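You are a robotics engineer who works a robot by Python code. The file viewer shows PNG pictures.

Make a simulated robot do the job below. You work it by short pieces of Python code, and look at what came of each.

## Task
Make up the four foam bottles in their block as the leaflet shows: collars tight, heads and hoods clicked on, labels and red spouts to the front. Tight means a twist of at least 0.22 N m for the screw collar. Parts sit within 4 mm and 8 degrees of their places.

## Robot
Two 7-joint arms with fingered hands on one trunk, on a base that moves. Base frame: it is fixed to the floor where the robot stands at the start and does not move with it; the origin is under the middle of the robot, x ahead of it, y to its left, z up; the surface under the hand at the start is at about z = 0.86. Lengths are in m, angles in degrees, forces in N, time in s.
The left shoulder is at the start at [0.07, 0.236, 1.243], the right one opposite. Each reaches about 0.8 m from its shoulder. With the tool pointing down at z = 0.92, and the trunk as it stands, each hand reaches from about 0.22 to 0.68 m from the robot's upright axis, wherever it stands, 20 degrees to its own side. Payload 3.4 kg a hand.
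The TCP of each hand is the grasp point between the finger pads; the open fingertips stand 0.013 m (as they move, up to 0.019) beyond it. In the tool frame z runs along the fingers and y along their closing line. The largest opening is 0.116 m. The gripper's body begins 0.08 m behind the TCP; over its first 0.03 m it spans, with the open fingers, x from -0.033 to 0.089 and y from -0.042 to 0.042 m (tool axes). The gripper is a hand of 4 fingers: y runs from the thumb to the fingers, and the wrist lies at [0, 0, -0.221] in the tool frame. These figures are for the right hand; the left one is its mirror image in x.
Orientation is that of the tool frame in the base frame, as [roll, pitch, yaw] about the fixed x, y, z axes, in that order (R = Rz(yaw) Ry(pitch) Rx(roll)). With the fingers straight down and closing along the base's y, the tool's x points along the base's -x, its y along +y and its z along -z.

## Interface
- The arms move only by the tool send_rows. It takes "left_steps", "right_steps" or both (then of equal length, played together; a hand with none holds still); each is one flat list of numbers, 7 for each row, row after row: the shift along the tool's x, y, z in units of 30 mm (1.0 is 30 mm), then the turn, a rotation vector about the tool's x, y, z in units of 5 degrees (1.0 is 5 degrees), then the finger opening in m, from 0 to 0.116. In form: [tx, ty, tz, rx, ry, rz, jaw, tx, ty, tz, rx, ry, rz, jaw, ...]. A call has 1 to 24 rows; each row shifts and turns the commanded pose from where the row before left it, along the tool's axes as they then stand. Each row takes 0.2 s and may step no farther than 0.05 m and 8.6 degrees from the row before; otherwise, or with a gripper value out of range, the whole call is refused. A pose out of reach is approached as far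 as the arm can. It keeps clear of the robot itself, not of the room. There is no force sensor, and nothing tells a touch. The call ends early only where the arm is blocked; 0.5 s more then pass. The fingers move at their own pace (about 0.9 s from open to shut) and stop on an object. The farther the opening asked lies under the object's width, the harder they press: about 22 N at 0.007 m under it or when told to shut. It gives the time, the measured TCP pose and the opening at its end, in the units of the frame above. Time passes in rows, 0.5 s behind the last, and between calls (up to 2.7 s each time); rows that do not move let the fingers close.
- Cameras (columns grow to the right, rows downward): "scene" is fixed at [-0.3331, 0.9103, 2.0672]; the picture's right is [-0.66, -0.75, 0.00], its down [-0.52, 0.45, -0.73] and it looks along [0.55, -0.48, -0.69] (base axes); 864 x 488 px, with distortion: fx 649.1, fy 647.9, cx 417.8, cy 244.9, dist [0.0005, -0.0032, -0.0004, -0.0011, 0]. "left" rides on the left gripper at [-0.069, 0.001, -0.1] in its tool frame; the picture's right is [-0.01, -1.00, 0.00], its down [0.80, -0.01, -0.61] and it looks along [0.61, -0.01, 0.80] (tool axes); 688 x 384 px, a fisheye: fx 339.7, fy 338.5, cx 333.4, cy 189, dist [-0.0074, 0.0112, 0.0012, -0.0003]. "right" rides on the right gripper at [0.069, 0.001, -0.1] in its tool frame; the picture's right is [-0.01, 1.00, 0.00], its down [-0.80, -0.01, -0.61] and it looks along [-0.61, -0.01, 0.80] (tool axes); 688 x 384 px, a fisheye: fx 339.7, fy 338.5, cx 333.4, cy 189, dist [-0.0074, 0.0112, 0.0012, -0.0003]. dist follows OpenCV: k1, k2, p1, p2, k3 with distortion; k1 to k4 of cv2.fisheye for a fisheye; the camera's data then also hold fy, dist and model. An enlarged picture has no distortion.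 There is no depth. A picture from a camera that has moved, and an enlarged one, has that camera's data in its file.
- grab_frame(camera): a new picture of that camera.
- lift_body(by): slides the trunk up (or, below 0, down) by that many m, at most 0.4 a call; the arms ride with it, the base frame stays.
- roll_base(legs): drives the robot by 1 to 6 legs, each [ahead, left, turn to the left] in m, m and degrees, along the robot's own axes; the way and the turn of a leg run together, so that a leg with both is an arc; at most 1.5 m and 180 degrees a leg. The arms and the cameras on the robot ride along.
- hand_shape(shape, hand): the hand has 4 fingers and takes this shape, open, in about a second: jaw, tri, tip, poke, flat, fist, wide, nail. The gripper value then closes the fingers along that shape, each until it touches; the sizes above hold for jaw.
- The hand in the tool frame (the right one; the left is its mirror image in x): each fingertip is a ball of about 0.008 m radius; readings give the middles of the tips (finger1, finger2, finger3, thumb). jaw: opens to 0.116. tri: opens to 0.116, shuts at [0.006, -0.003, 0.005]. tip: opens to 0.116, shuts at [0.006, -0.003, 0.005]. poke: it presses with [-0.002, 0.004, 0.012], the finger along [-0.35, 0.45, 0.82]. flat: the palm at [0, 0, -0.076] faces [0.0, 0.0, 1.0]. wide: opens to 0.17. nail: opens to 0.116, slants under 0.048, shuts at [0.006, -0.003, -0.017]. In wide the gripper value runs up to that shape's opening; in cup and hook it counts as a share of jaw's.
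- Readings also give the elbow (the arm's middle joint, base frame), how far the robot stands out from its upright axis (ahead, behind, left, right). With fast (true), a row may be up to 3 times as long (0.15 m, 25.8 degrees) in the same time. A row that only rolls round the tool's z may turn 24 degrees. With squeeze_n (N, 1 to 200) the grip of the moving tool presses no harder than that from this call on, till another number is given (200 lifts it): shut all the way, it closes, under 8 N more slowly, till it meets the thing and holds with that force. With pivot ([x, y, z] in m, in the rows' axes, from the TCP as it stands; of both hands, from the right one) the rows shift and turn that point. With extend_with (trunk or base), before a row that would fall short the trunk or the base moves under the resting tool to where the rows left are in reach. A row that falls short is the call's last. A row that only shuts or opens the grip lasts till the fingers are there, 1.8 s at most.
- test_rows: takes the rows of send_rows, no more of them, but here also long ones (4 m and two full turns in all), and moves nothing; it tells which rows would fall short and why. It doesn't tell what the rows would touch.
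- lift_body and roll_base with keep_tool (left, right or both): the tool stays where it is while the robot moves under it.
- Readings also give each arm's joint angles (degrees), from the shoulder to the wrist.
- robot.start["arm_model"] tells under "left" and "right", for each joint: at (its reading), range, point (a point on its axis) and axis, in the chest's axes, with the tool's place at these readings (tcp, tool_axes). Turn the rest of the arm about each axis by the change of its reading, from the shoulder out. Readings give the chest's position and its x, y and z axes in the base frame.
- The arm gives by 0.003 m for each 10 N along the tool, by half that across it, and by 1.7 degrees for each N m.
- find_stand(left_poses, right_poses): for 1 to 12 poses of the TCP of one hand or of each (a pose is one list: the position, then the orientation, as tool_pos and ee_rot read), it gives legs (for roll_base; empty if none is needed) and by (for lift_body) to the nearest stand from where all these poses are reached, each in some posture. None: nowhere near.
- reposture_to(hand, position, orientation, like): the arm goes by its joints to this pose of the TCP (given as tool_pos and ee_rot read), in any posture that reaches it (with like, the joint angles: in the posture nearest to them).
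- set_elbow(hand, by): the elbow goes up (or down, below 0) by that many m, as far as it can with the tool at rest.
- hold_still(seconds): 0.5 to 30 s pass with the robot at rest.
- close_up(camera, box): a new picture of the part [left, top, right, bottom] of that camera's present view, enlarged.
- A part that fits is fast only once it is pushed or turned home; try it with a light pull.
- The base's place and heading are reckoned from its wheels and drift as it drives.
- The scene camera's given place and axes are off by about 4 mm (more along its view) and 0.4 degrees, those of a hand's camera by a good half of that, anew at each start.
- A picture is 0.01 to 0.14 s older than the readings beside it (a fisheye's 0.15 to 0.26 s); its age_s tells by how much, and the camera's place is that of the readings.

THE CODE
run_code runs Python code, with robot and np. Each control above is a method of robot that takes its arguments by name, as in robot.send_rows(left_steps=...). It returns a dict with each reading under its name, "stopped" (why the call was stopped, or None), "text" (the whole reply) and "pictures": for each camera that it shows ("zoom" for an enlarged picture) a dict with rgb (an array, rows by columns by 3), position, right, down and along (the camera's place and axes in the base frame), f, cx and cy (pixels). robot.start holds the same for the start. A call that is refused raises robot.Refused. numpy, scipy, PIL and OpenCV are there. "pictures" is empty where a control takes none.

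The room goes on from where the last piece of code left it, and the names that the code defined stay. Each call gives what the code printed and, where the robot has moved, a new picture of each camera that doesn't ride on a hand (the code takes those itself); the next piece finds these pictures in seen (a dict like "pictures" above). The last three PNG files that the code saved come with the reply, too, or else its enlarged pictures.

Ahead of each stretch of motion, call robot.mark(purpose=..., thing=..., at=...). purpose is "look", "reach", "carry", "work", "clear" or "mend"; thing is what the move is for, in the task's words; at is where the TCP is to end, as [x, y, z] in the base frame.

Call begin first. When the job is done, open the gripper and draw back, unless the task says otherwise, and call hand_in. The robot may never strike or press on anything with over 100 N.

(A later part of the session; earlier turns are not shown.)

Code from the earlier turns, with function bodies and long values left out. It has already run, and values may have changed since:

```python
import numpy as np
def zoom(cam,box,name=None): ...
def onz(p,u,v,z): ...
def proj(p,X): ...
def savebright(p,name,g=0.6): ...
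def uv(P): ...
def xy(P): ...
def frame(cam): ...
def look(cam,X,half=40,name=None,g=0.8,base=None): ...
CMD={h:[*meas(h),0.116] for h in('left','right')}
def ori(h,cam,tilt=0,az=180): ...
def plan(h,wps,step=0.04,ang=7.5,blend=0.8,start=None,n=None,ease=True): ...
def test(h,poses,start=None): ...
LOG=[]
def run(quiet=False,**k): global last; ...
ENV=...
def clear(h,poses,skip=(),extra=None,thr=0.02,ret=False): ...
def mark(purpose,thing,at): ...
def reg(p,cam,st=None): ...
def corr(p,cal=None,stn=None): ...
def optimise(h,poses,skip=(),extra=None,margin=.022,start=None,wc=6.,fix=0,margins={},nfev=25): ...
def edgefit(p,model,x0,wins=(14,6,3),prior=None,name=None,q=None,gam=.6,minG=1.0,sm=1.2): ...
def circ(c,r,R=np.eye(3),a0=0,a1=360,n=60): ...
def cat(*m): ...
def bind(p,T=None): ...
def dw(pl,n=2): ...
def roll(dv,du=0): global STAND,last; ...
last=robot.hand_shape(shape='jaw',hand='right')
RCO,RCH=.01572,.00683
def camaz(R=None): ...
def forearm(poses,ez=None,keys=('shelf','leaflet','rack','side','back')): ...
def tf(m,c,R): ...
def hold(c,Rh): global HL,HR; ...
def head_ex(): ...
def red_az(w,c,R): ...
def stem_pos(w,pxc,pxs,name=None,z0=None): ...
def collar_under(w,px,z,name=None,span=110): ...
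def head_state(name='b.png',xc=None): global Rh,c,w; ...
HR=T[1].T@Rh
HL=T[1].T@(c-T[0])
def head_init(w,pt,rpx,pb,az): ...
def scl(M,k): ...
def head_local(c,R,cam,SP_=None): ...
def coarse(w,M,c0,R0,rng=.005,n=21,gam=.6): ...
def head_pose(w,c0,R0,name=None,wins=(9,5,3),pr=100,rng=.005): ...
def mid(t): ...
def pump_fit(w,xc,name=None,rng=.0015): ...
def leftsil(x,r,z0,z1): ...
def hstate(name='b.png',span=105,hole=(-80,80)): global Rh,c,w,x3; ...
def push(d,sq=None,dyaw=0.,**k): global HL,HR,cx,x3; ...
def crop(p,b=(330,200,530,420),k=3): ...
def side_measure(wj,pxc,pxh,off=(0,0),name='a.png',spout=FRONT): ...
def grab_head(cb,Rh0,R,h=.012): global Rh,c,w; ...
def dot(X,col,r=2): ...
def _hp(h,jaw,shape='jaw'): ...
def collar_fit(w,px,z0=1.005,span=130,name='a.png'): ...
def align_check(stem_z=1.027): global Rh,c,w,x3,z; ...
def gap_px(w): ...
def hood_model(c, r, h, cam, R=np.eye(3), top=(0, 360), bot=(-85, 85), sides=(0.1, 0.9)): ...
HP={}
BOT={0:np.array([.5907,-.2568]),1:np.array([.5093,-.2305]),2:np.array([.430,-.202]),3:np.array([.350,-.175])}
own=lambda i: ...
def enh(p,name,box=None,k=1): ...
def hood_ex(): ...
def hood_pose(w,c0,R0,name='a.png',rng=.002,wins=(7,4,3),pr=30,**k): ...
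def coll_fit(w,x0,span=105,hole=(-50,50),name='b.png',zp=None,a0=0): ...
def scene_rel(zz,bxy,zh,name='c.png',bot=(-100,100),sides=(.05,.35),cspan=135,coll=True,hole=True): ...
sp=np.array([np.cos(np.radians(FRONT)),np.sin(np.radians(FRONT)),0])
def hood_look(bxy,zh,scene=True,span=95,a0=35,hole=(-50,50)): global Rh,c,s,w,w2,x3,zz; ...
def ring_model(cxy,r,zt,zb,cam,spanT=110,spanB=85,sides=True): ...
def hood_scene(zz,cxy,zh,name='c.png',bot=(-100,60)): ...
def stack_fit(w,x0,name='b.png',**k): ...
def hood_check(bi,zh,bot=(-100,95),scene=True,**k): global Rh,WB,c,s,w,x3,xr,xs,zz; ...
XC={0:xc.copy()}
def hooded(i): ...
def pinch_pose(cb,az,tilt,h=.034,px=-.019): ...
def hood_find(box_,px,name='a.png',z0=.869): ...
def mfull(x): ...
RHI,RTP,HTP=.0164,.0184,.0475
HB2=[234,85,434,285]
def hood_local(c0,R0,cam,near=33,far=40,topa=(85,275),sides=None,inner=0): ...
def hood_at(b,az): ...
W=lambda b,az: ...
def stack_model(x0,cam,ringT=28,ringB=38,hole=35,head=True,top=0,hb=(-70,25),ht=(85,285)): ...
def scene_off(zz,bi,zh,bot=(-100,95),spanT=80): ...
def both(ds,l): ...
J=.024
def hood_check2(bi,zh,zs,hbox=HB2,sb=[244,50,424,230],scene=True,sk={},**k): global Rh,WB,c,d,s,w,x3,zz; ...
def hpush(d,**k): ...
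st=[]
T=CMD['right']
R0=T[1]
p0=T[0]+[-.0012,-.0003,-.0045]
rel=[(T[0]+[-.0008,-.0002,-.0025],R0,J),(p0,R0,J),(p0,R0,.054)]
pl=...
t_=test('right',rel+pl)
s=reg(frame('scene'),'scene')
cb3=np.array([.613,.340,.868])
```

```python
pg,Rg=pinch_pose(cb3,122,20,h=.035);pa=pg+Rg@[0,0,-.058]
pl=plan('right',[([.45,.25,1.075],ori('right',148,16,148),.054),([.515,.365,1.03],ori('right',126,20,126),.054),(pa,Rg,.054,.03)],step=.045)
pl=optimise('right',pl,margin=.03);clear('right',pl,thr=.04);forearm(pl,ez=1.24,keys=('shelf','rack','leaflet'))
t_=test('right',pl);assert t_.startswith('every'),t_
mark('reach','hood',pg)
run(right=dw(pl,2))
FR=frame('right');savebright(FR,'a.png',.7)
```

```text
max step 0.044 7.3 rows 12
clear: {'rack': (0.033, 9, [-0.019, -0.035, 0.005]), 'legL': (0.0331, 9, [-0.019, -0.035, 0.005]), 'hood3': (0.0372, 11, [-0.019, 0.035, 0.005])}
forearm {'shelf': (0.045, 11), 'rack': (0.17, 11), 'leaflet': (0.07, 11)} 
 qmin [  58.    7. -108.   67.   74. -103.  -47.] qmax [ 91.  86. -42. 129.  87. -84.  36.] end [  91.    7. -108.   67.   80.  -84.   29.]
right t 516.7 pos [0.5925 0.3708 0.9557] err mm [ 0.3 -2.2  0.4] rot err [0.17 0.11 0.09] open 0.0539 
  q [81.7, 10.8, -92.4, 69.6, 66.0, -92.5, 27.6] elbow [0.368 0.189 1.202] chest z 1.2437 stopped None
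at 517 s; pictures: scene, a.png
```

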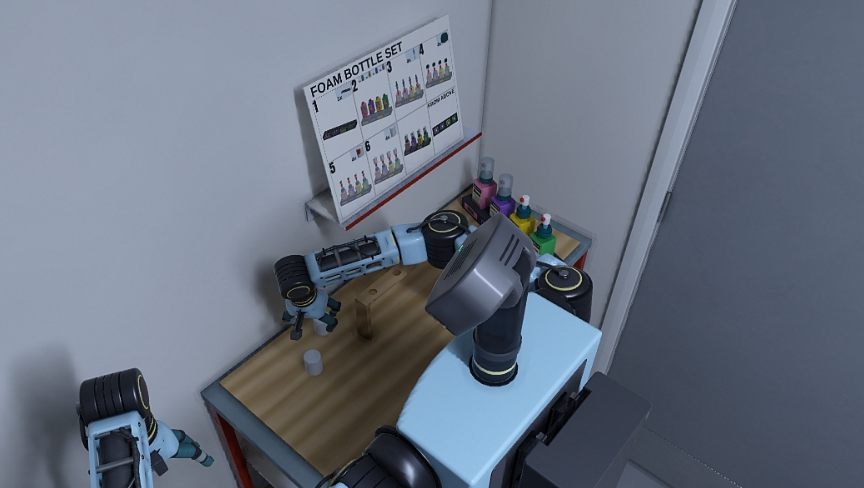

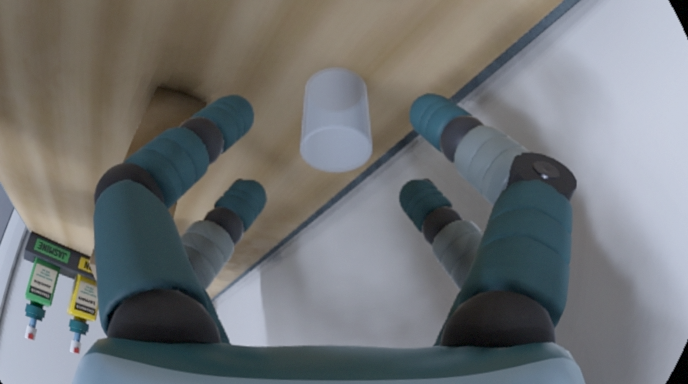

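```python
def hood_find(box_,px,name='a.png',z0=.868):
    w=bind(zoom('right',box_));q=corr(w);cam=uv(q['position']);c0=uv(onz(q,*px,z0+HTP));c0[2]=z0
    c1,R1=hood_pose(w,c0,np.eye(3),name=name,wins=(18,10,5),near=80,far=0,sides=(.004,.04),pr=300,rng=.005)
    c1,R1=hood_pose(w,c1,np.eye(3),name=name,wins=(4,3),rng=.0002,near=80,sides=(.004,.04),inner=60,pr=300);return c1,w
cb,w=hood_find([266,50,406,190],(344,485))
```

```text
hood bottom [0.6152 0.3401 0.8695] tilt deg [-0.64  1.03] (0.32, 1.0) in tool [-0.0082  0.0022  0.0944] top [-0.023   0.0022  0.0511]
hood bottom [0.6152 0.3401 0.8692] tilt deg [-0.21  0.29] (0.25, 0.98) in tool [-0.0081  0.0022  0.0946] top [-0.0235  0.0022  0.0516]
at 517 s; pictures: a.png
```

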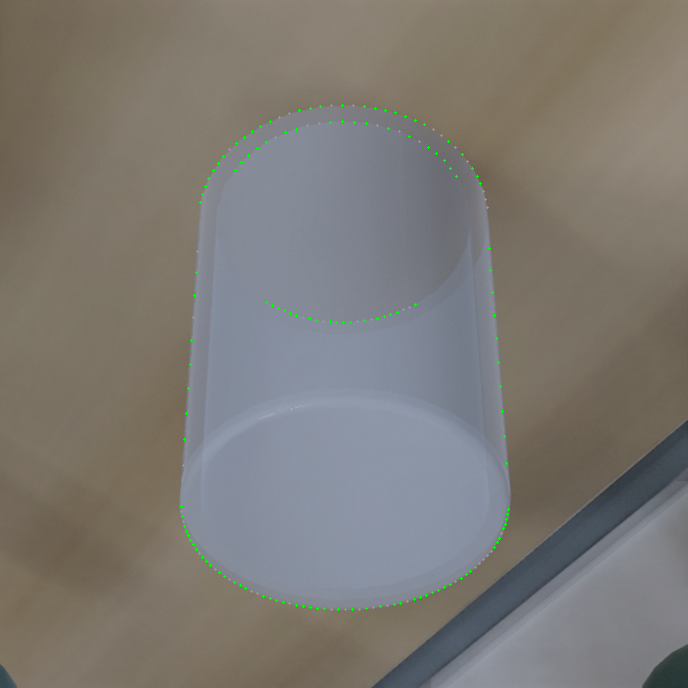

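```python
cb=np.array([cb[0],cb[1],.8685]);pg,Rg=pinch_pose(cb,122,20,h=.034)
pl=plan('right',[(pg+Rg@[0,0,-.026],Rg,.054,.02),(pg,Rg,.051,.015)])
clear('right',pl,skip=('hood3',),thr=.03)
run(right=dw(pl,1))
J=.024
run(right=[(pg,Rg,J)],squeeze_n=20)
print(last['right_fingertips'])
w=bind(zoom('right',HB2))
c,Rh=hood_pose(w,cb,np.eye(3),wins=(16,10,5),near=70,far=0,sides=(.008,.026),pr=100,rng=.004)
HK=dict(near=70,sides=(.008,.026),inner=60)
c,Rh=hood_pose(w,c,Rh,wins=(4,3),rng=.0002,**HK)
```

```text
clear: {'table': (0.0121, 4, [0.019, -0.034, 0.005]), 'legL': (0.0278, 4, [-0.019, -0.051, -0.045])}
right t 518.3 pos [0.6039 0.3556 0.9   ] err mm [-1.1 -0.6 -0.3] rot err [0.17 0.11 0.09] open 0.051 
  q [77.3, 9.9, -96.0, 63.1, 64.0, -85.1, 25.3] elbow [0.37  0.192 1.18 ] chest z 1.2436 stopped None
right t 519.7 pos [0.6041 0.3558 0.9002] err mm [-0.8 -0.5 -0.1] rot err [0.17 0.11 0.09] open 0.0257 
  q [77.3, 9.9, -96.0, 63.1, 64.0, -85.1, 25.3] elbow [0.37  0.192 1.18 ] chest z 1.2436 stopped None
[[0.0188, 0.0195, 0.0051], [-0.019, 0.0241, 0.0055], [-0.0184, -0.0239, 0.0052], [0.0185, -0.0205, 0.0053]]
hood bottom [0.6162 0.3401 0.8697] tilt deg [-0.72  0.29] (0.42, 0.78) in tool [-0.008   0.001   0.0355] top [-0.0231  0.0006 -0.0076]
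hood bottom [0.6163 0.3403 0.8697] tilt deg [-0.83 -0.07] (0.37, 0.82) in tool [-0.0079  0.0012  0.0355] top [-0.0232  0.0006 -0.0076]
at 520 s; pictures: scene, a.png
```

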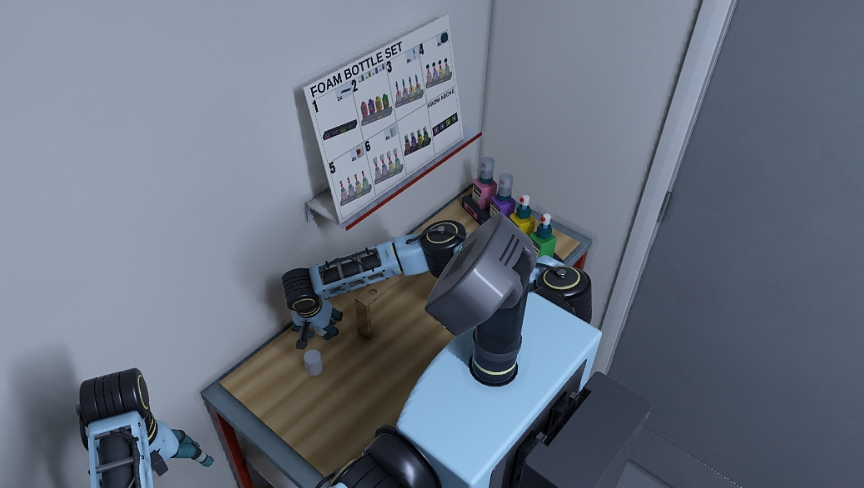

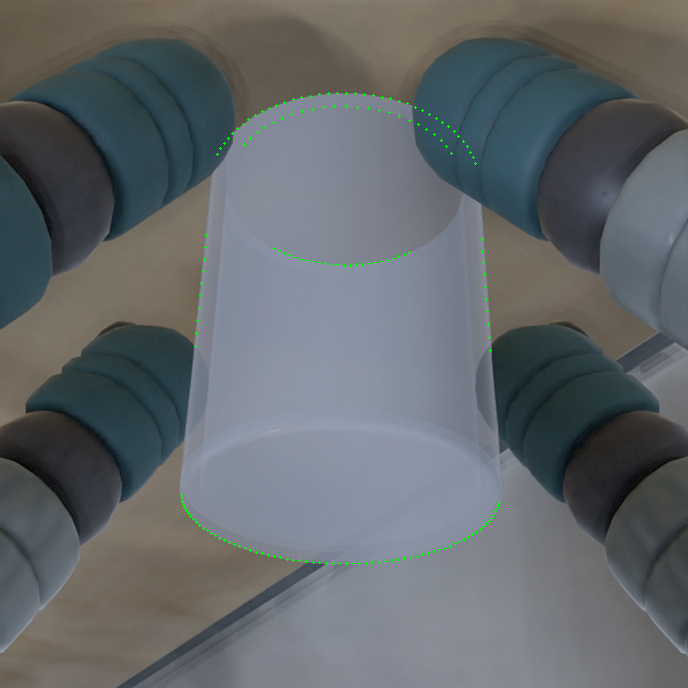

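```python
Rh=np.eye(3);c=np.array([.6158,.3402,.8697]);hold(c,Rh);ENV.pop('hood3',None);ex=hood_ex();T=CMD['right']
W=lambda b,az:(*hood_at(b,az),J)
for az in(55,65,75):
    p,R=hood_at([*BOT[2],.998],az);print(az,end=' ');clear('right',[(p,R,.054)],skip=own(2),thr=.03)
pe,Re=hood_at([*BOT[2],1.049],65)
pl=plan('right',[(T[0]+[-.004,.006,.03],Rg,J,.02),W([.575,.365,.965],122),W([.495,.32,1.02],116),W([.43,.17,1.05],102),W([.42,-.12,1.075],72),(pe+[-.001,.012,.010],Re,J,.03),(pe,Re,J,.015)],step=.045)
pl=optimise('right',pl,extra=ex,fix=2,margin=.03,margins={'top2':.006,'in2':.006,'table':.01,'top1':.02,'top3':.02});clear('right',pl[1:],extra=ex,thr=.035)
forearm(pl,ez=1.22,keys=('shelf','side','leaflet','rack','top0','top1','top2','top3'))
print(test('right',pl)[:100])
for p in pl: print(p[0].round(3),round(camaz(p[1])),end='; ')
```

```text
55 clear: {'purpleN': (0.0266, 0, [0.019, 0.035, 0.005]), 'yellowN': (0.0297, 0, [-0.019, -0.035, 0.005]), 'in1': (0.0274, 0, [0.019, 0.043, -0.02]), 'coll1': (0.0229, 0, [0.019, 0.035, 0.005]), 'top1': (0.0106, 0, [0.019, 0.047, -0.032])}
65 clear: {'yellowN': (0.0285, 0, [0.019, -0.035, 0.005]), 'top3': (0.027, 0, [-0.019, -0.039, -0.008]), 'top1': (0.0157, 0, [-0.019, 0.043, -0.02])}
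75 clear: {'yellowN': (0.0276, 0, [0.019, -0.035, 0.005]), 'top3': (0.0236, 0, [-0.019, -0.043, -0.02]), 'top1': (0.0169, 0, [-0.019, 0.043, -0.02])}
max step 0.043 4.4 rows 21
clear: {'table': (0.0304, 0, [-0.015, 0.01, 0.032]), 'rack': (0.0299, 4, [-0.019, -0.005, 0.033]), 'legL': (0.0332, 4, [-0.019, -0.005, 0.033]), 'in2': (0.019, 19, [-0.019, -0.005, 0.033]), 'top2': (0.008, 19, [-0.015, 0.01, 0.032])}
forearm {'shelf': (0.033, 0), 'side': (0.2, 20), 'leaflet': (0.061, 0), 'rack': (0.131, 0), 'top0': (0.258, 20), 'top1': (0.228, 20), 'top2': (0.211, 20), 'top3': (0.191, 20)} 
 qmin [  46.    7. -111.   62.   58. -119.   12.] qmax [ 87.  80. -29. 125.  79. -78.  52.] end [  59.   77.  -43.   74.   58. -109.   12.]
every row is in reach
right fingertips at the last pose, as now bent (base frame): [[0.482, -0.115, 
[0.604 0.358 0.91 ] 122; [0.598 0.363 0.931] 122; [0.583 0.372 0.963] 122; [0.559 0.376 0.997] 121; [0.529 0.362 1.022] 119; [0.498 0.343 1.044] 117; [0.475 0.312 1.057] 114; [0.459 0.273 1.065] 110; [0.443 0.233 1.073] 106; [0.429 0.193 1.08 ] 102; [0.425 0.151 1.085] 98; [0.425 0.108 1.088] 94; [0.425 0.065 1.092] 89; [0.425 0.022 1.095] 85; [ 0.425 -0.021  1.099] 80; [ 0.425 -0.064  1.102] 76; [ 0.427 -0.103  1.103] 72; [ 0.43  -0.133  1.098] 69; [ 0.435 -0.16   1.092] 66; [ 0.437 -0.178  1.084] 65; [ 0.438 -0.184  1.08 ] 65;
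at 520 s; pictures: scene
```

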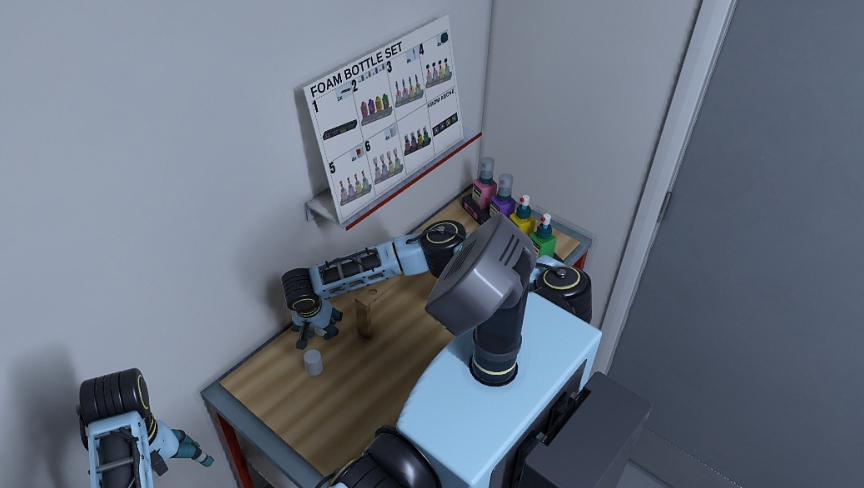

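```python
mark('carry','hood to lemon bottle',pe)
run(right=dw(pl,2))
T=CMD['right'];w=bind(zoom('right',HB2));c,Rh=hood_pose(w,T[0]+T[1]@HL,T[1]@HR,wins=(12,6,3),**HK);print(last['right_fingertips'])
WB=bind(zoom('right',[254,20,414,180]));savebright(WB,'b.png',.6)
s=reg(frame('scene'),'scene');zz=reg(look('scene',xy([*BOT[2],1.035]),40,'c.png',.7,base=corr(s)),'scene')
```

```text
right t 525.9 pos [ 0.4362 -0.1863  1.0779] err mm [-1.4 -2.2 -1.7] rot err [ 0.01 -0.21  0.16] open 0.0247 
  q [97.0, 80.8, -90.4, 74.0, 69.9, -101.8, 14.7] elbow [ 0.168 -0.053  1.252] chest z 1.2455 stopped None
hood bottom [ 0.4304 -0.2024  1.0493] tilt deg [-0.2   0.59] (0.27, 0.88) in tool [-0.0079  0.0012  0.0352] top [-0.0232  0.0009 -0.0079]
[[0.0182, 0.02, 0.0052], [-0.0193, 0.0229, 0.0051], [-0.0196, -0.0216, 0.0045], [0.0185, -0.0205, 0.0053]]
at 526 s; pictures: scene, a.png, b.png, c.png
```

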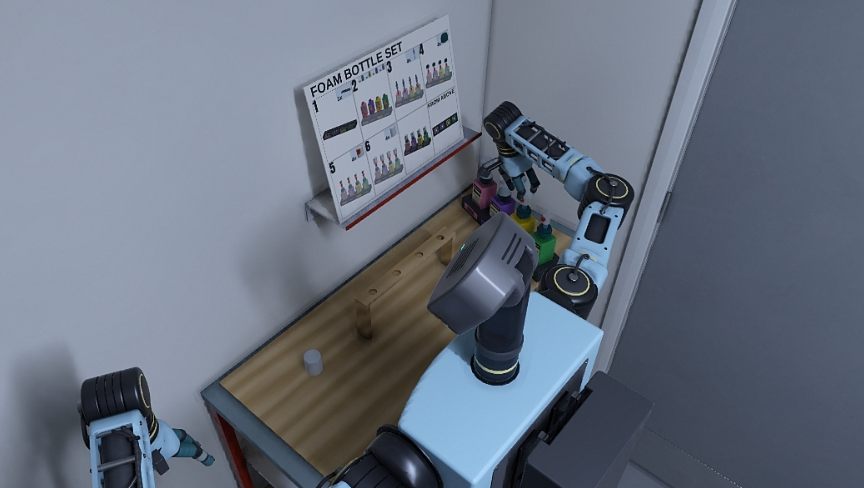

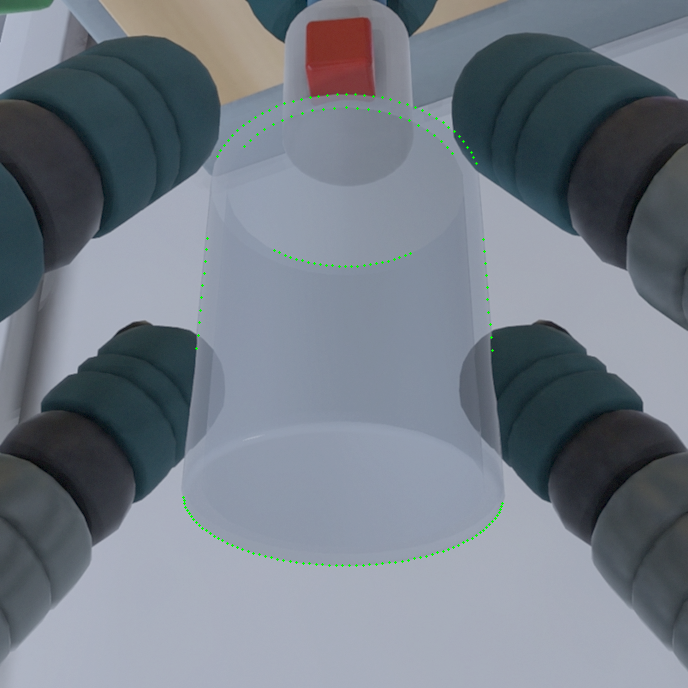

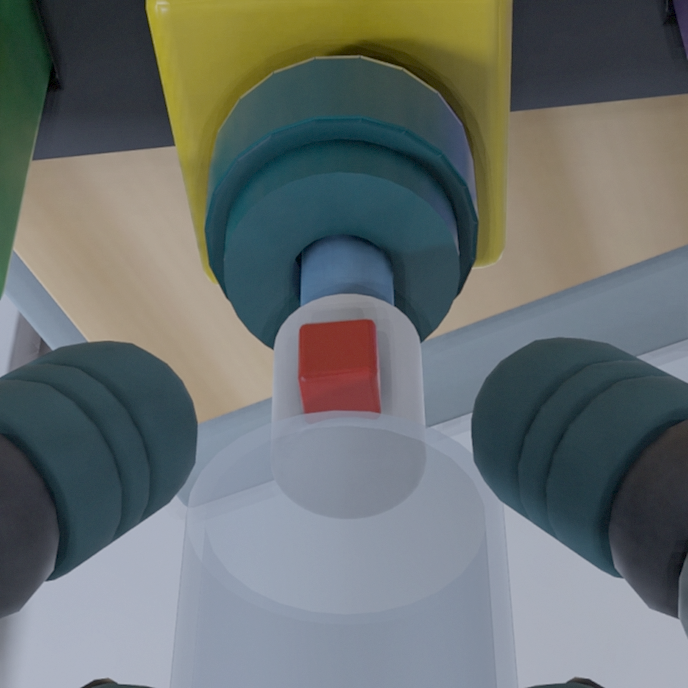

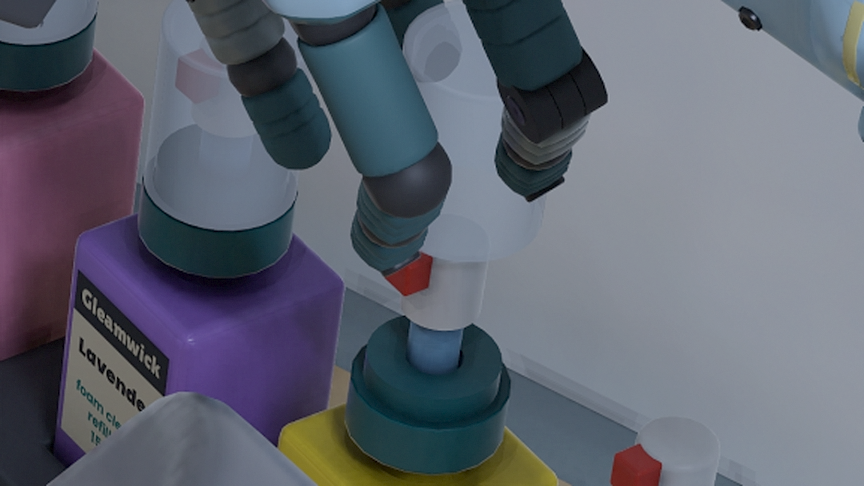

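```python
x3=stack_fit(WB,np.array([*(BOT[2]+[.001,.002]),1.008]),name='a.png',ringT=110,ringB=75,hole=60,top=110,hb=(-75,75),ht=(90,270))
ds,l=scene_off(zz,2,1.048,bot=(-10,100));d=both(ds,l)
ca=CMD['right'][1][:2,0]/np.linalg.norm(CMD['right'][1][:2,0]);print('along cam',(c-x3)[:2]@ca*1e3,'both says',d[:2]@ca*1e3)
```

```text
stack [ 0.4317 -0.1989  1.0095] (1.24, 0.56) hood-stack mm [-1.23 -3.5  39.79]
scene: ring [0.19 0.48] (0.46, 0.95) hood-ring lateral -1.11, rim over ring 50.69 mm (0.25, 0.79) l [0.88 0.48]
hand lateral 0.37 [ 0.91 -0.42] -> hood-collar [-0.37 -1.65]
along cam -3.692259990946291 both says -1.6505598992743937
at 526 s; pictures: a.png, b.png, c.png
```

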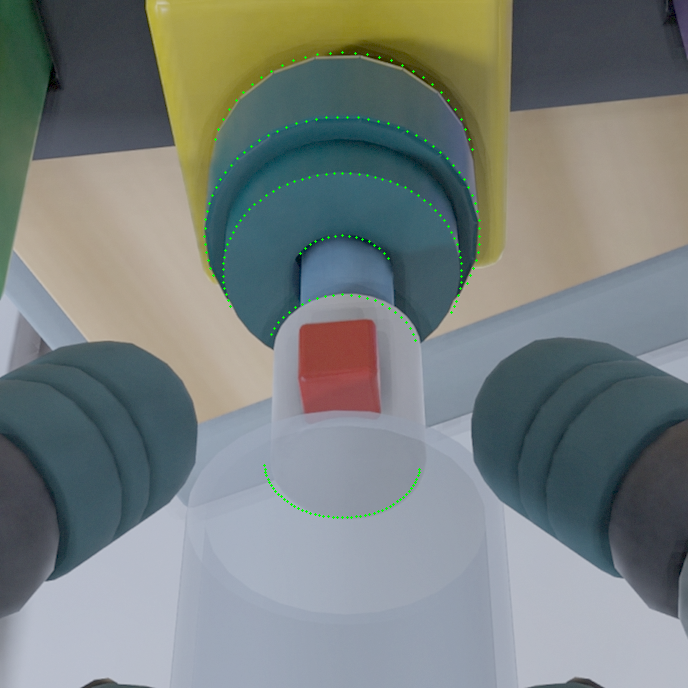

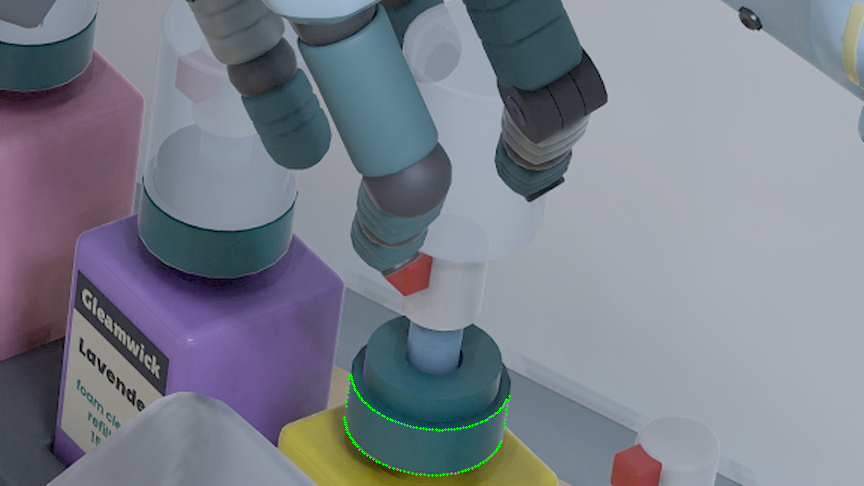

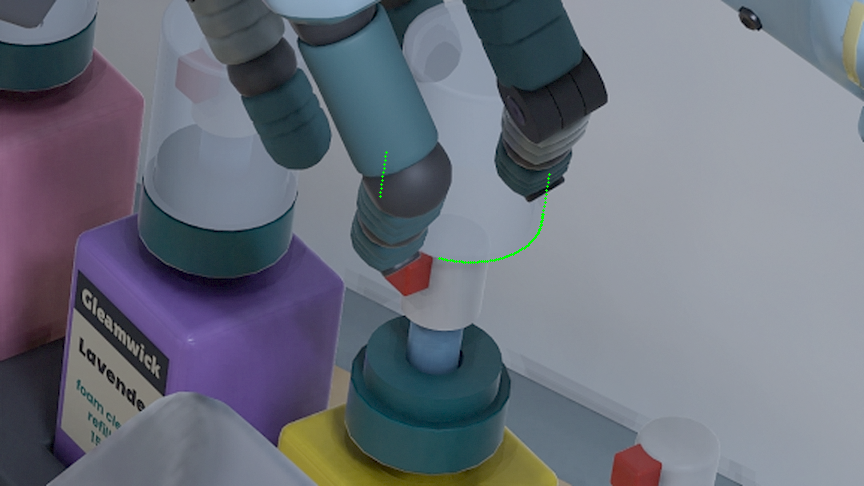

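```python
T=CMD['right'];p=T[0].copy()
pl=plan('right',[(p-d+.0012*sp+[0,0,-.005],None,J,.005),(p-d+.0012*sp+[0,0,-.023],None,J,.006),(p-d+[0,0,-.039],None,J,.006)],blend=.3)
run(right=dw(pl,2));print(last['right_fingertips'])
SK=dict(ringT=60,ringB=70,hole=50,hb=(-75,75),ht=(90,270),sk=dict(bot=(-10,100)))
x3=np.array([.4317,-.1989,1.009])
hood_check2(2,1.009,1.009,**SK);print('along cam',(c-x3)[:2]@ca*1e3,'both says',d[:2]@ca*1e3)
```

```text
right t 528.1 pos [ 0.4374 -0.1865  1.0396] err mm [-0.5 -4.  -1. ] rot err [ 0.18 -0.08  0.09] open 0.0247 
  q [92.2, 81.1, -91.9, 74.7, 71.3, -96.4, 17.1] elbow [ 0.17  -0.054  1.245] chest z 1.2455 stopped None
[[0.0182, 0.02, 0.0052], [-0.0193, 0.0229, 0.0051], [-0.0196, -0.0216, 0.0045], [0.0185, -0.0205, 0.0053]]
hood bottom [ 0.4308 -0.2007  1.0103] tilt deg [-0.17  0.75] (0.24, 0.82) in tool [-0.0079  0.0012  0.0352] top [-0.0231  0.0008 -0.0079]
stack [ 0.4317 -0.1994  1.0074] (1.46, 0.52) hood-stack mm [-0.93 -1.3   2.94]
scene: ring [-0.07  0.36] (0.58, 0.86) hood-ring lateral 0.53, rim over ring 11.82 mm (0.21, 0.87) l [0.88 0.48]
hand lateral -0.29 [ 0.91 -0.42] -> hood-collar [0.11 0.92]
along cam -1.5728522196180885 both says 0.8748428755831723
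at 528 s; pictures: scene, a.png, b.png, c.png
```

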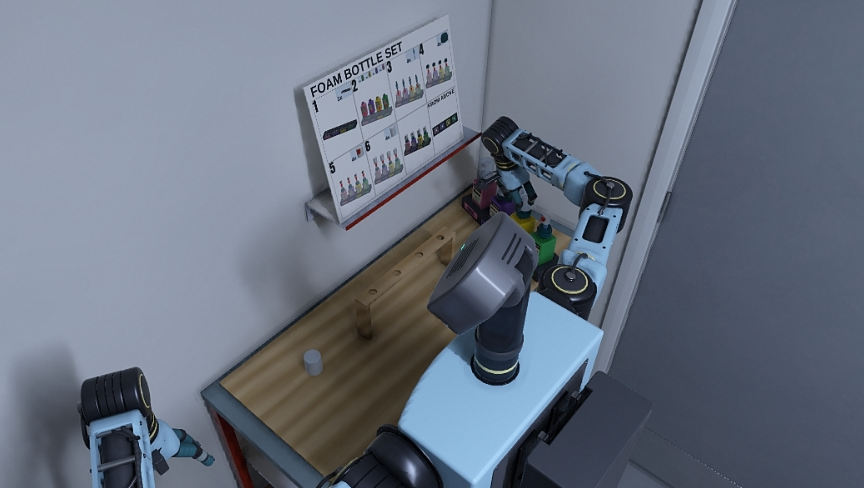

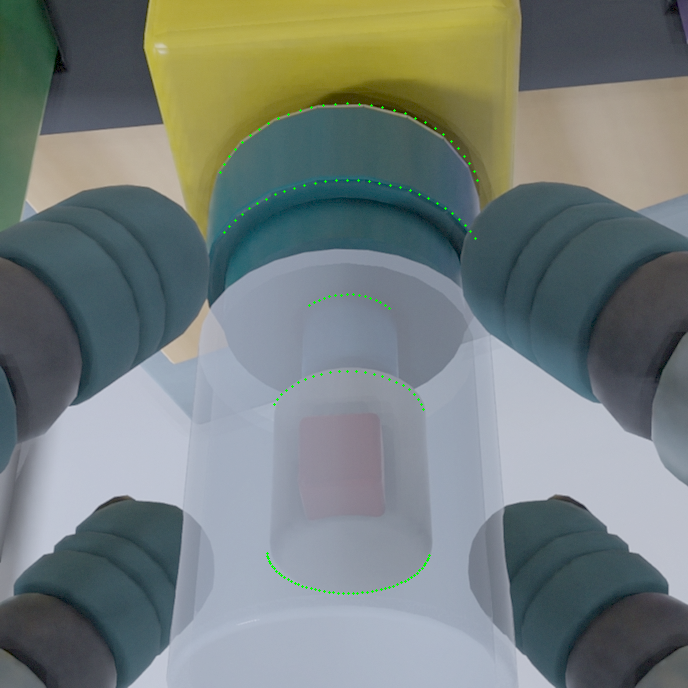

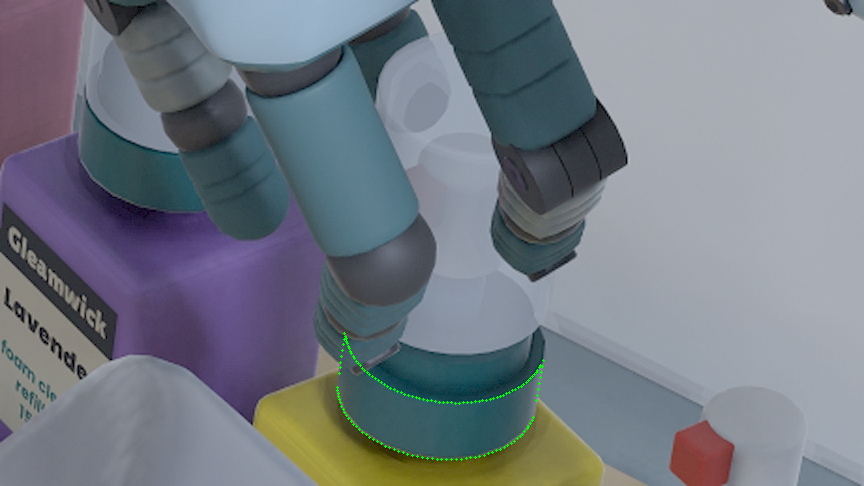

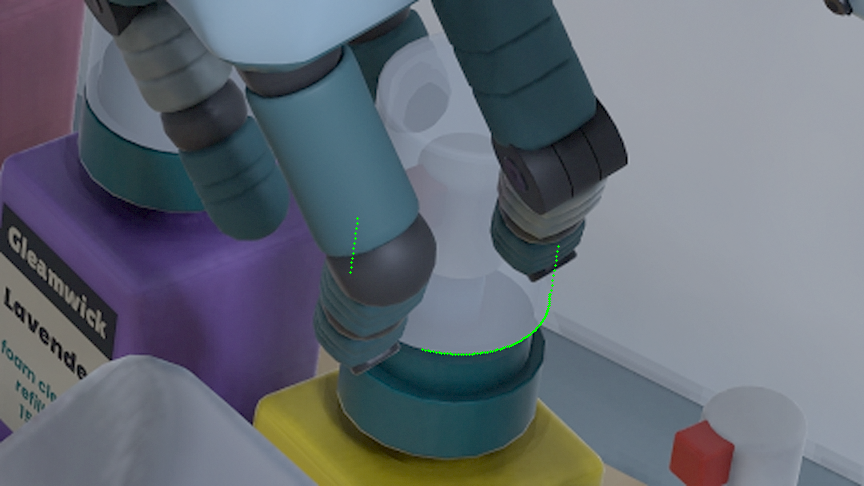

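```python
T=CMD['right'];p=T[0]-np.array([*(.0004*ca),0])
mark('work','hood on lemon bottle',p+[0,0,-.012])
run(right=dw([(p+[0,0,-.002],T[1],J),(p+[0,0,-.0045],T[1],J),(p+[0,0,-.007],T[1],J)],2))
hood_check2(2,1.003,1.008,**SK);print('along cam',(c-x3)[:2]@ca*1e3,'both says',d[:2]@ca*1e3)
```

```text
right t 529.1 pos [ 0.4371 -0.1854  1.0326] err mm [-0.6 -2.5 -1. ] rot err [ 0.18 -0.08  0.09] open 0.0247 
  q [91.4, 81.3, -92.2, 75.0, 71.4, -95.4, 17.6] elbow [ 0.168 -0.052  1.246] chest z 1.2455 stopped None
hood bottom [ 0.4305 -0.2012  1.0033] tilt deg [0.34 1.54] (0.33, 0.79) in tool [-0.0081  0.0012  0.0352] top [-0.0226  0.0009 -0.0081]
stack [ 0.4322 -0.2     1.0078] (1.45, 0.52) hood-stack mm [-1.74 -1.23 -4.54]
scene: ring [-0.09  0.33] (0.8, 0.75) hood-ring lateral 0.31, rim over ring 4.36 mm (0.16, 0.87) l [0.88 0.48]
hand lateral -1.06 [ 0.91 -0.42] -> hood-collar [-0.47  1.49]
along cam -1.8482984097203372 both says 1.1564976079069753
at 531 s; pictures: scene, a.png, b.png, c.png
```

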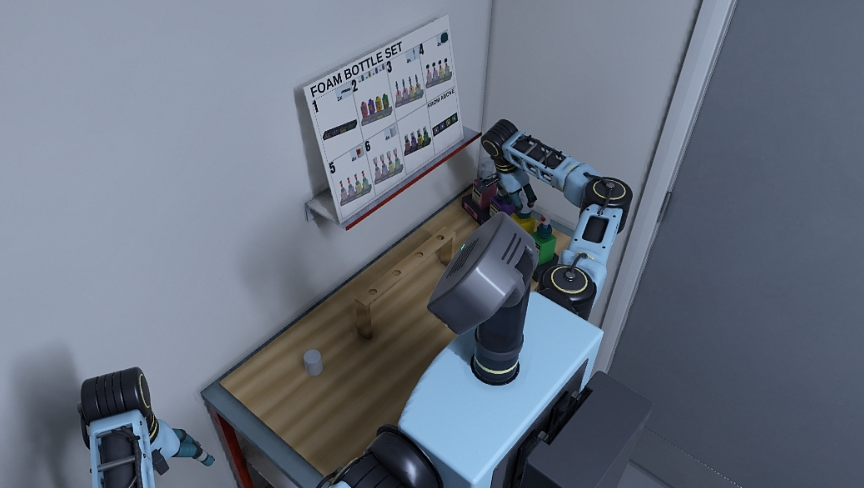

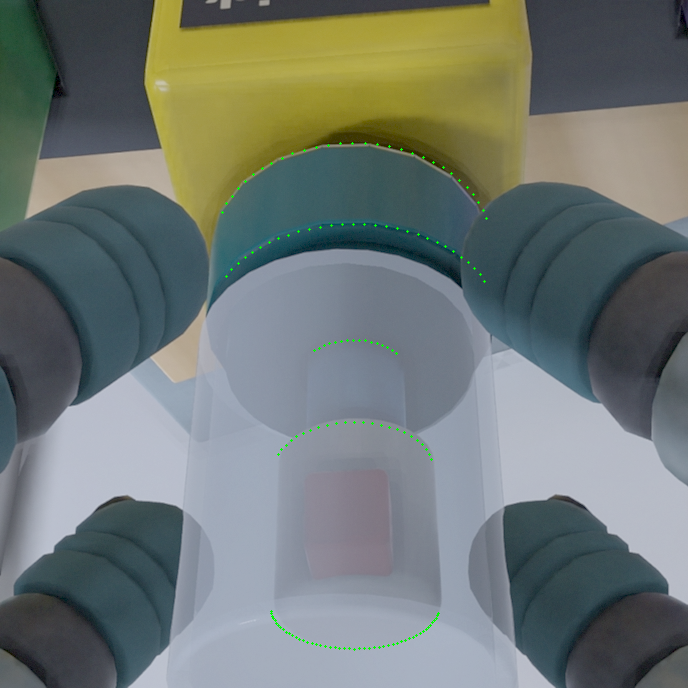

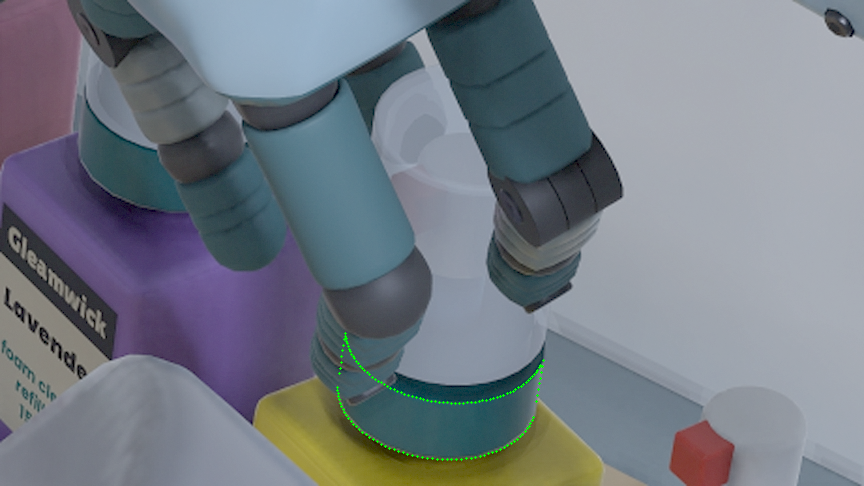

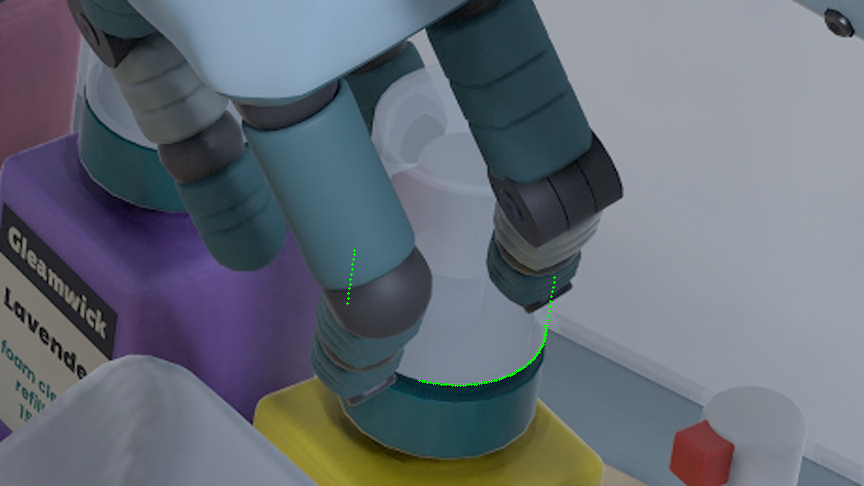

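```python
T=CMD['right'];dd=np.array([.0003,-.0007,0])
run(right=dw([(T[0]+dd*min(1,(i+1)/2)+[0,0,-.0025*(i+1)],T[1],J) for i in range(4)],2))
hood_check2(2,.998,1.003,**SK);print('along cam',(c-x3)[:2]@ca*1e3,'both says',d[:2]@ca*1e3)
```

```text
right t 532.8 pos [ 0.4364 -0.1858  1.0266] err mm [-1.7 -2.2  3. ] rot err [-0.09  0.04  0.09] open 0.0248 
  q [90.5, 81.0, -92.4, 74.5, 71.4, -94.3, 17.7] elbow [ 0.169 -0.053  1.243] chest z 1.2452 stopped None
hood bottom [ 0.431  -0.2016  0.994 ] tilt deg [-0.02  0.09] (0.34, 0.81) in tool [-0.008   0.0012  0.0345] top [-0.0236  0.0011 -0.0085]
stack [ 0.432  -0.2001  1.0026] (1.64, 0.43) hood-stack mm [-1.08 -1.44 -8.59]
scene: ring [0.42 0.08] (1.73, 0.46) hood-ring lateral -0.38, rim over ring 0.58 mm (0.18, 0.87) l [0.88 0.48]
hand lateral -0.36 [ 0.91 -0.42] -> hood-collar [-0.42 -0.03]
along cam -1.7621635408789034 both says -0.20733120233623917
at 533 s; pictures: scene, a.png, b.png, c.png
```

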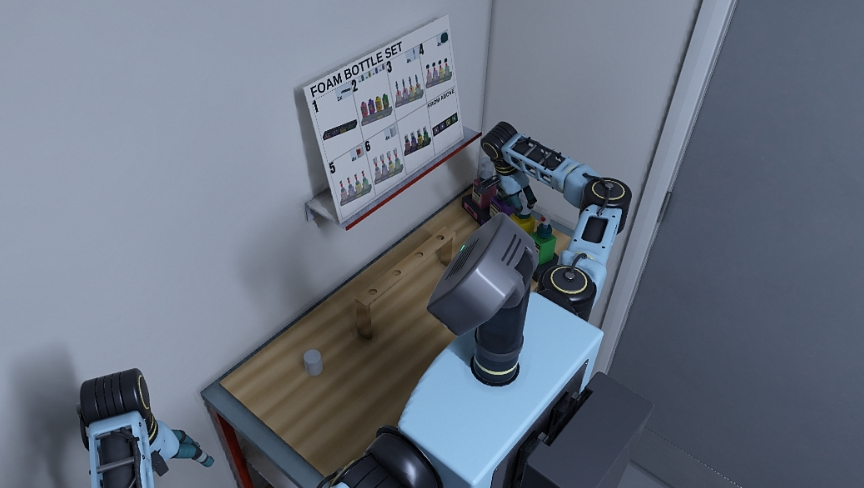

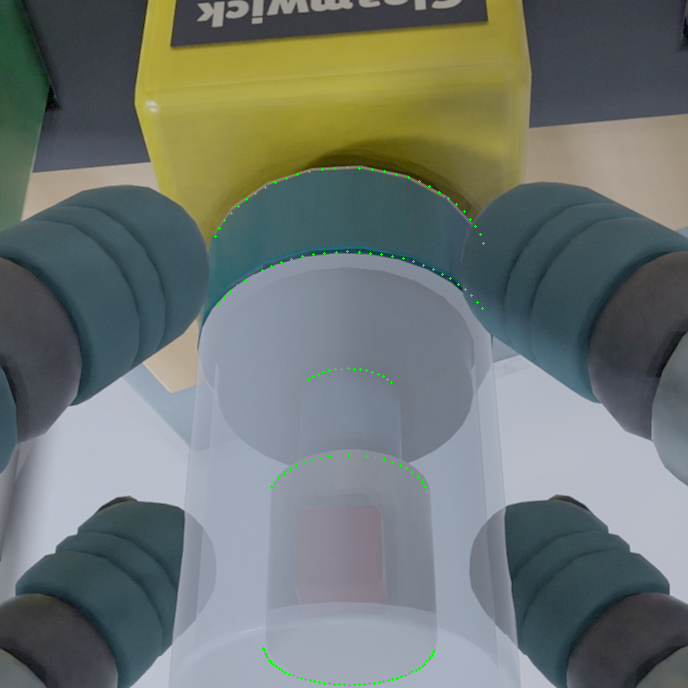

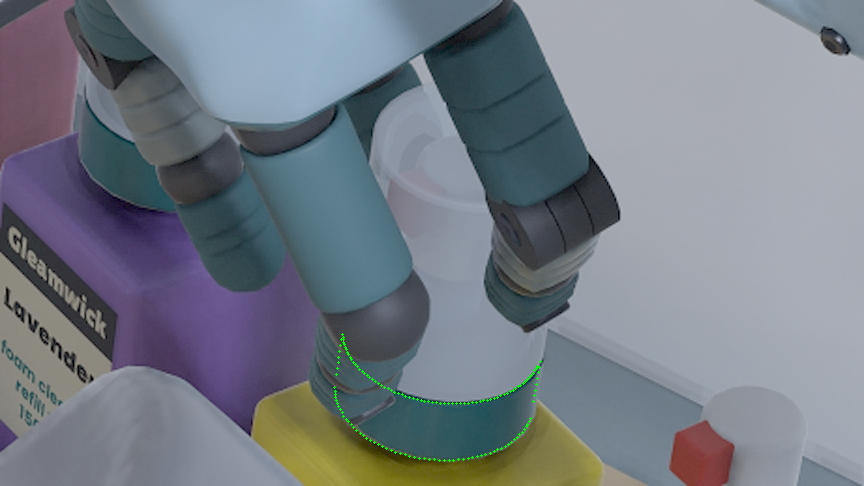

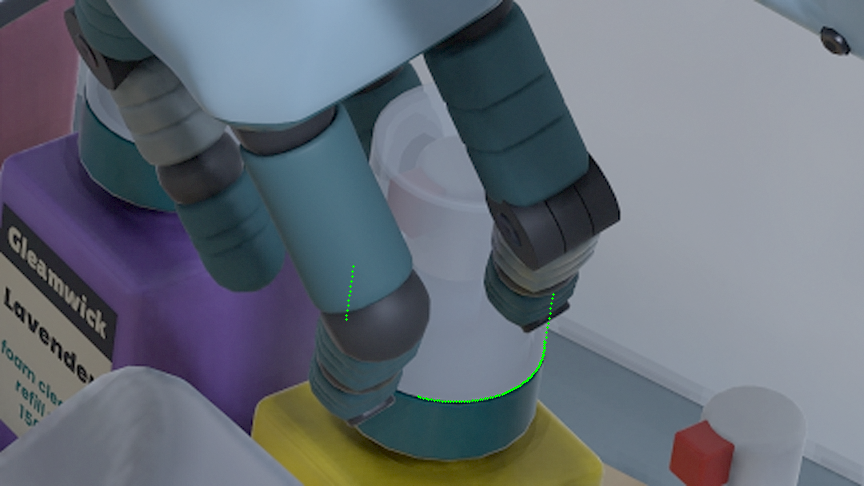

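```python
hpush(-.0095)
hood_check2(2,.998,1.012,**SK);print('along cam',(c-x3)[:2]@ca*1e3,'both says',d[:2]@ca*1e3)
```

```text
right t 534.1 pos [ 0.4368 -0.1863  1.0318] err mm [-1.3 -2.8 -1.3] rot err [ 0.09 -0.04  0.09] open 0.0248 
  q [91.0, 81.2, -91.8, 74.6, 71.4, -95.3, 17.3] elbow [ 0.168 -0.054  1.243] chest z 1.2442 stopped None
hood bottom [ 0.4309 -0.2017  1.0028] tilt deg [0.14 0.79] (0.22, 0.8) in tool [-0.0079  0.0012  0.0352] top [-0.0229  0.001  -0.008 ]
stack [ 0.4319 -0.2     1.0115] (1.3, 0.54) hood-stack mm [-1.02 -1.66 -8.66]
scene: ring [2.27 3.02] (2.24, 0.37) hood-ring lateral -2.82, rim over ring 2.10 mm (0.24, 0.84) l [0.88 0.48]
hand lateral -0.22 [ 0.91 -0.42] -> hood-collar [-1.62 -2.93]
along cam -1.9347062001296067 both says -3.33652408493548
at 534 s; pictures: scene, a.png, b.png, c.png
```

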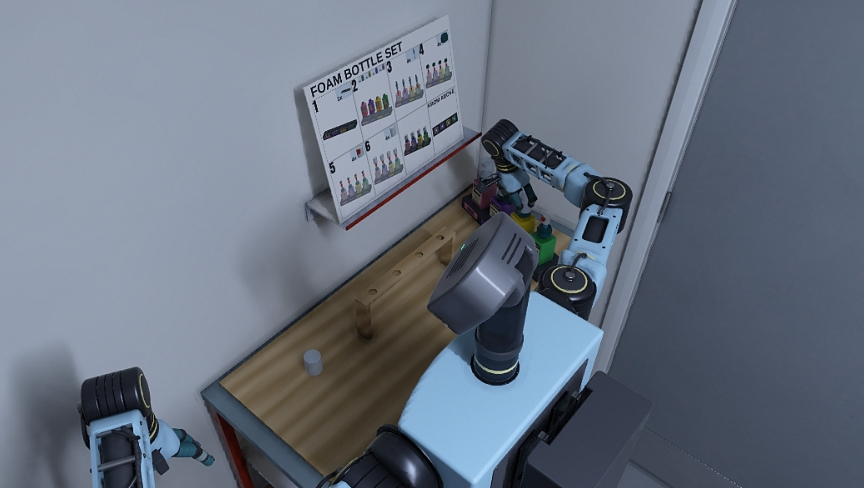

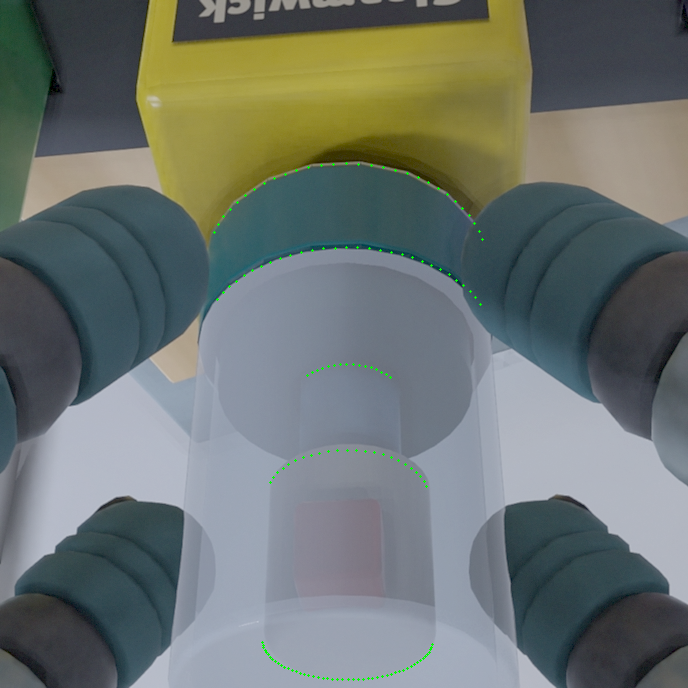

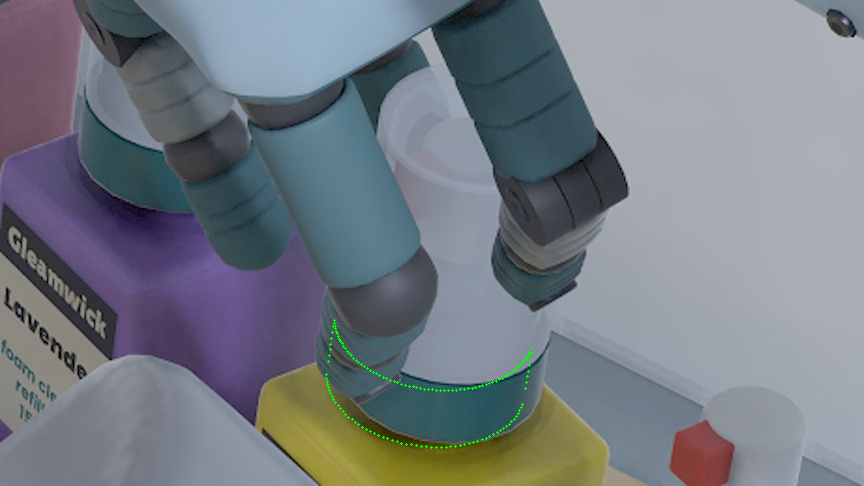

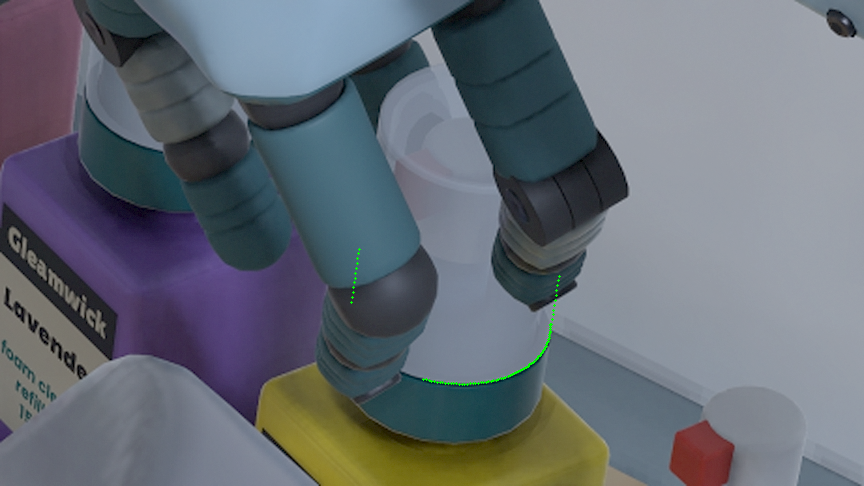

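```python
hooded(2)
T=CMD['right'];R0=T[1];p0=T[0]+[.0003,.0003,-.005]
rel=[(T[0]+[.0002,.0002,-.003],R0,J),(p0,R0,J),(p0,R0,.052)]
cb2=np.array([.5455,.4305,.8685]);pg,Rg=pinch_pose(cb2,110,14,h=.034);pa=pg+Rg@[0,0,-.058]
pl=plan('right',[(p0+[.004,.009,.038],R0,.052,.02),([.44,-.09,1.095],ori('right',70,19,70),.054),([.44,.2,1.075],ori('right',95,16,95),.054),([.50,.42,1.02],Rg,.054),(pa,Rg,.054,.03)],start=rel[-1],step=.045)
pl=optimise('right',pl,start=rel[-1],fix=3,margin=.03,margins={'top1':.015,'top2':.01});clear('right',pl[1:],thr=.035);forearm(pl,ez=1.22,keys=('shelf','rack','leaflet'))
t_=test('right',rel+pl);assert t_.startswith('every'),t_
mark('clear','hood on lemon bottle',p0+[.004,.009,.038])
run(right=rel,quiet=True)
mark('reach','hood',pg)
run(right=dw(pl,2))
FR=frame('right');savebright(FR,'b.png',.7)
s=reg(frame('scene'),'scene');zz=reg(look('scene',xy([.47,-.215,1.0]),70,'c.png',.7,base=corr(s)),'scene')
```

```text
max step 0.043 3.8 rows 20
clear: {'in2': (0.031, 0, [-0.019, -0.034, 0.005]), 'top2': (0.0125, 0, [-0.019, -0.034, 0.005]), 'top1': (0.0272, 0, [-0.019, 0.034, 0.005])}
forearm {'shelf': (0.073, 0), 'rack': (0.19, 19), 'leaflet': (0.08, 1)} 
 qmin [  56.   -2.  -98.   65.   62. -117.   16.] qmax [ 86.  79. -41. 119.  81. -91.  59.] end [ 86.  -2. -98.  65.  80. -91.  47.]
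right t 542.6 pos [0.5338 0.4618 0.9573] err mm [-0.2  0.1 -1.3] rot err [-0.19 -0.07 -0.01] open 0.0538 
  q [85.0, -0.5, -97.2, 66.9, 78.7, -91.8, 48.2] elbow [0.371 0.242 1.218] chest z 1.2473 stopped None
at 543 s; pictures: scene, b.png, c.png
```

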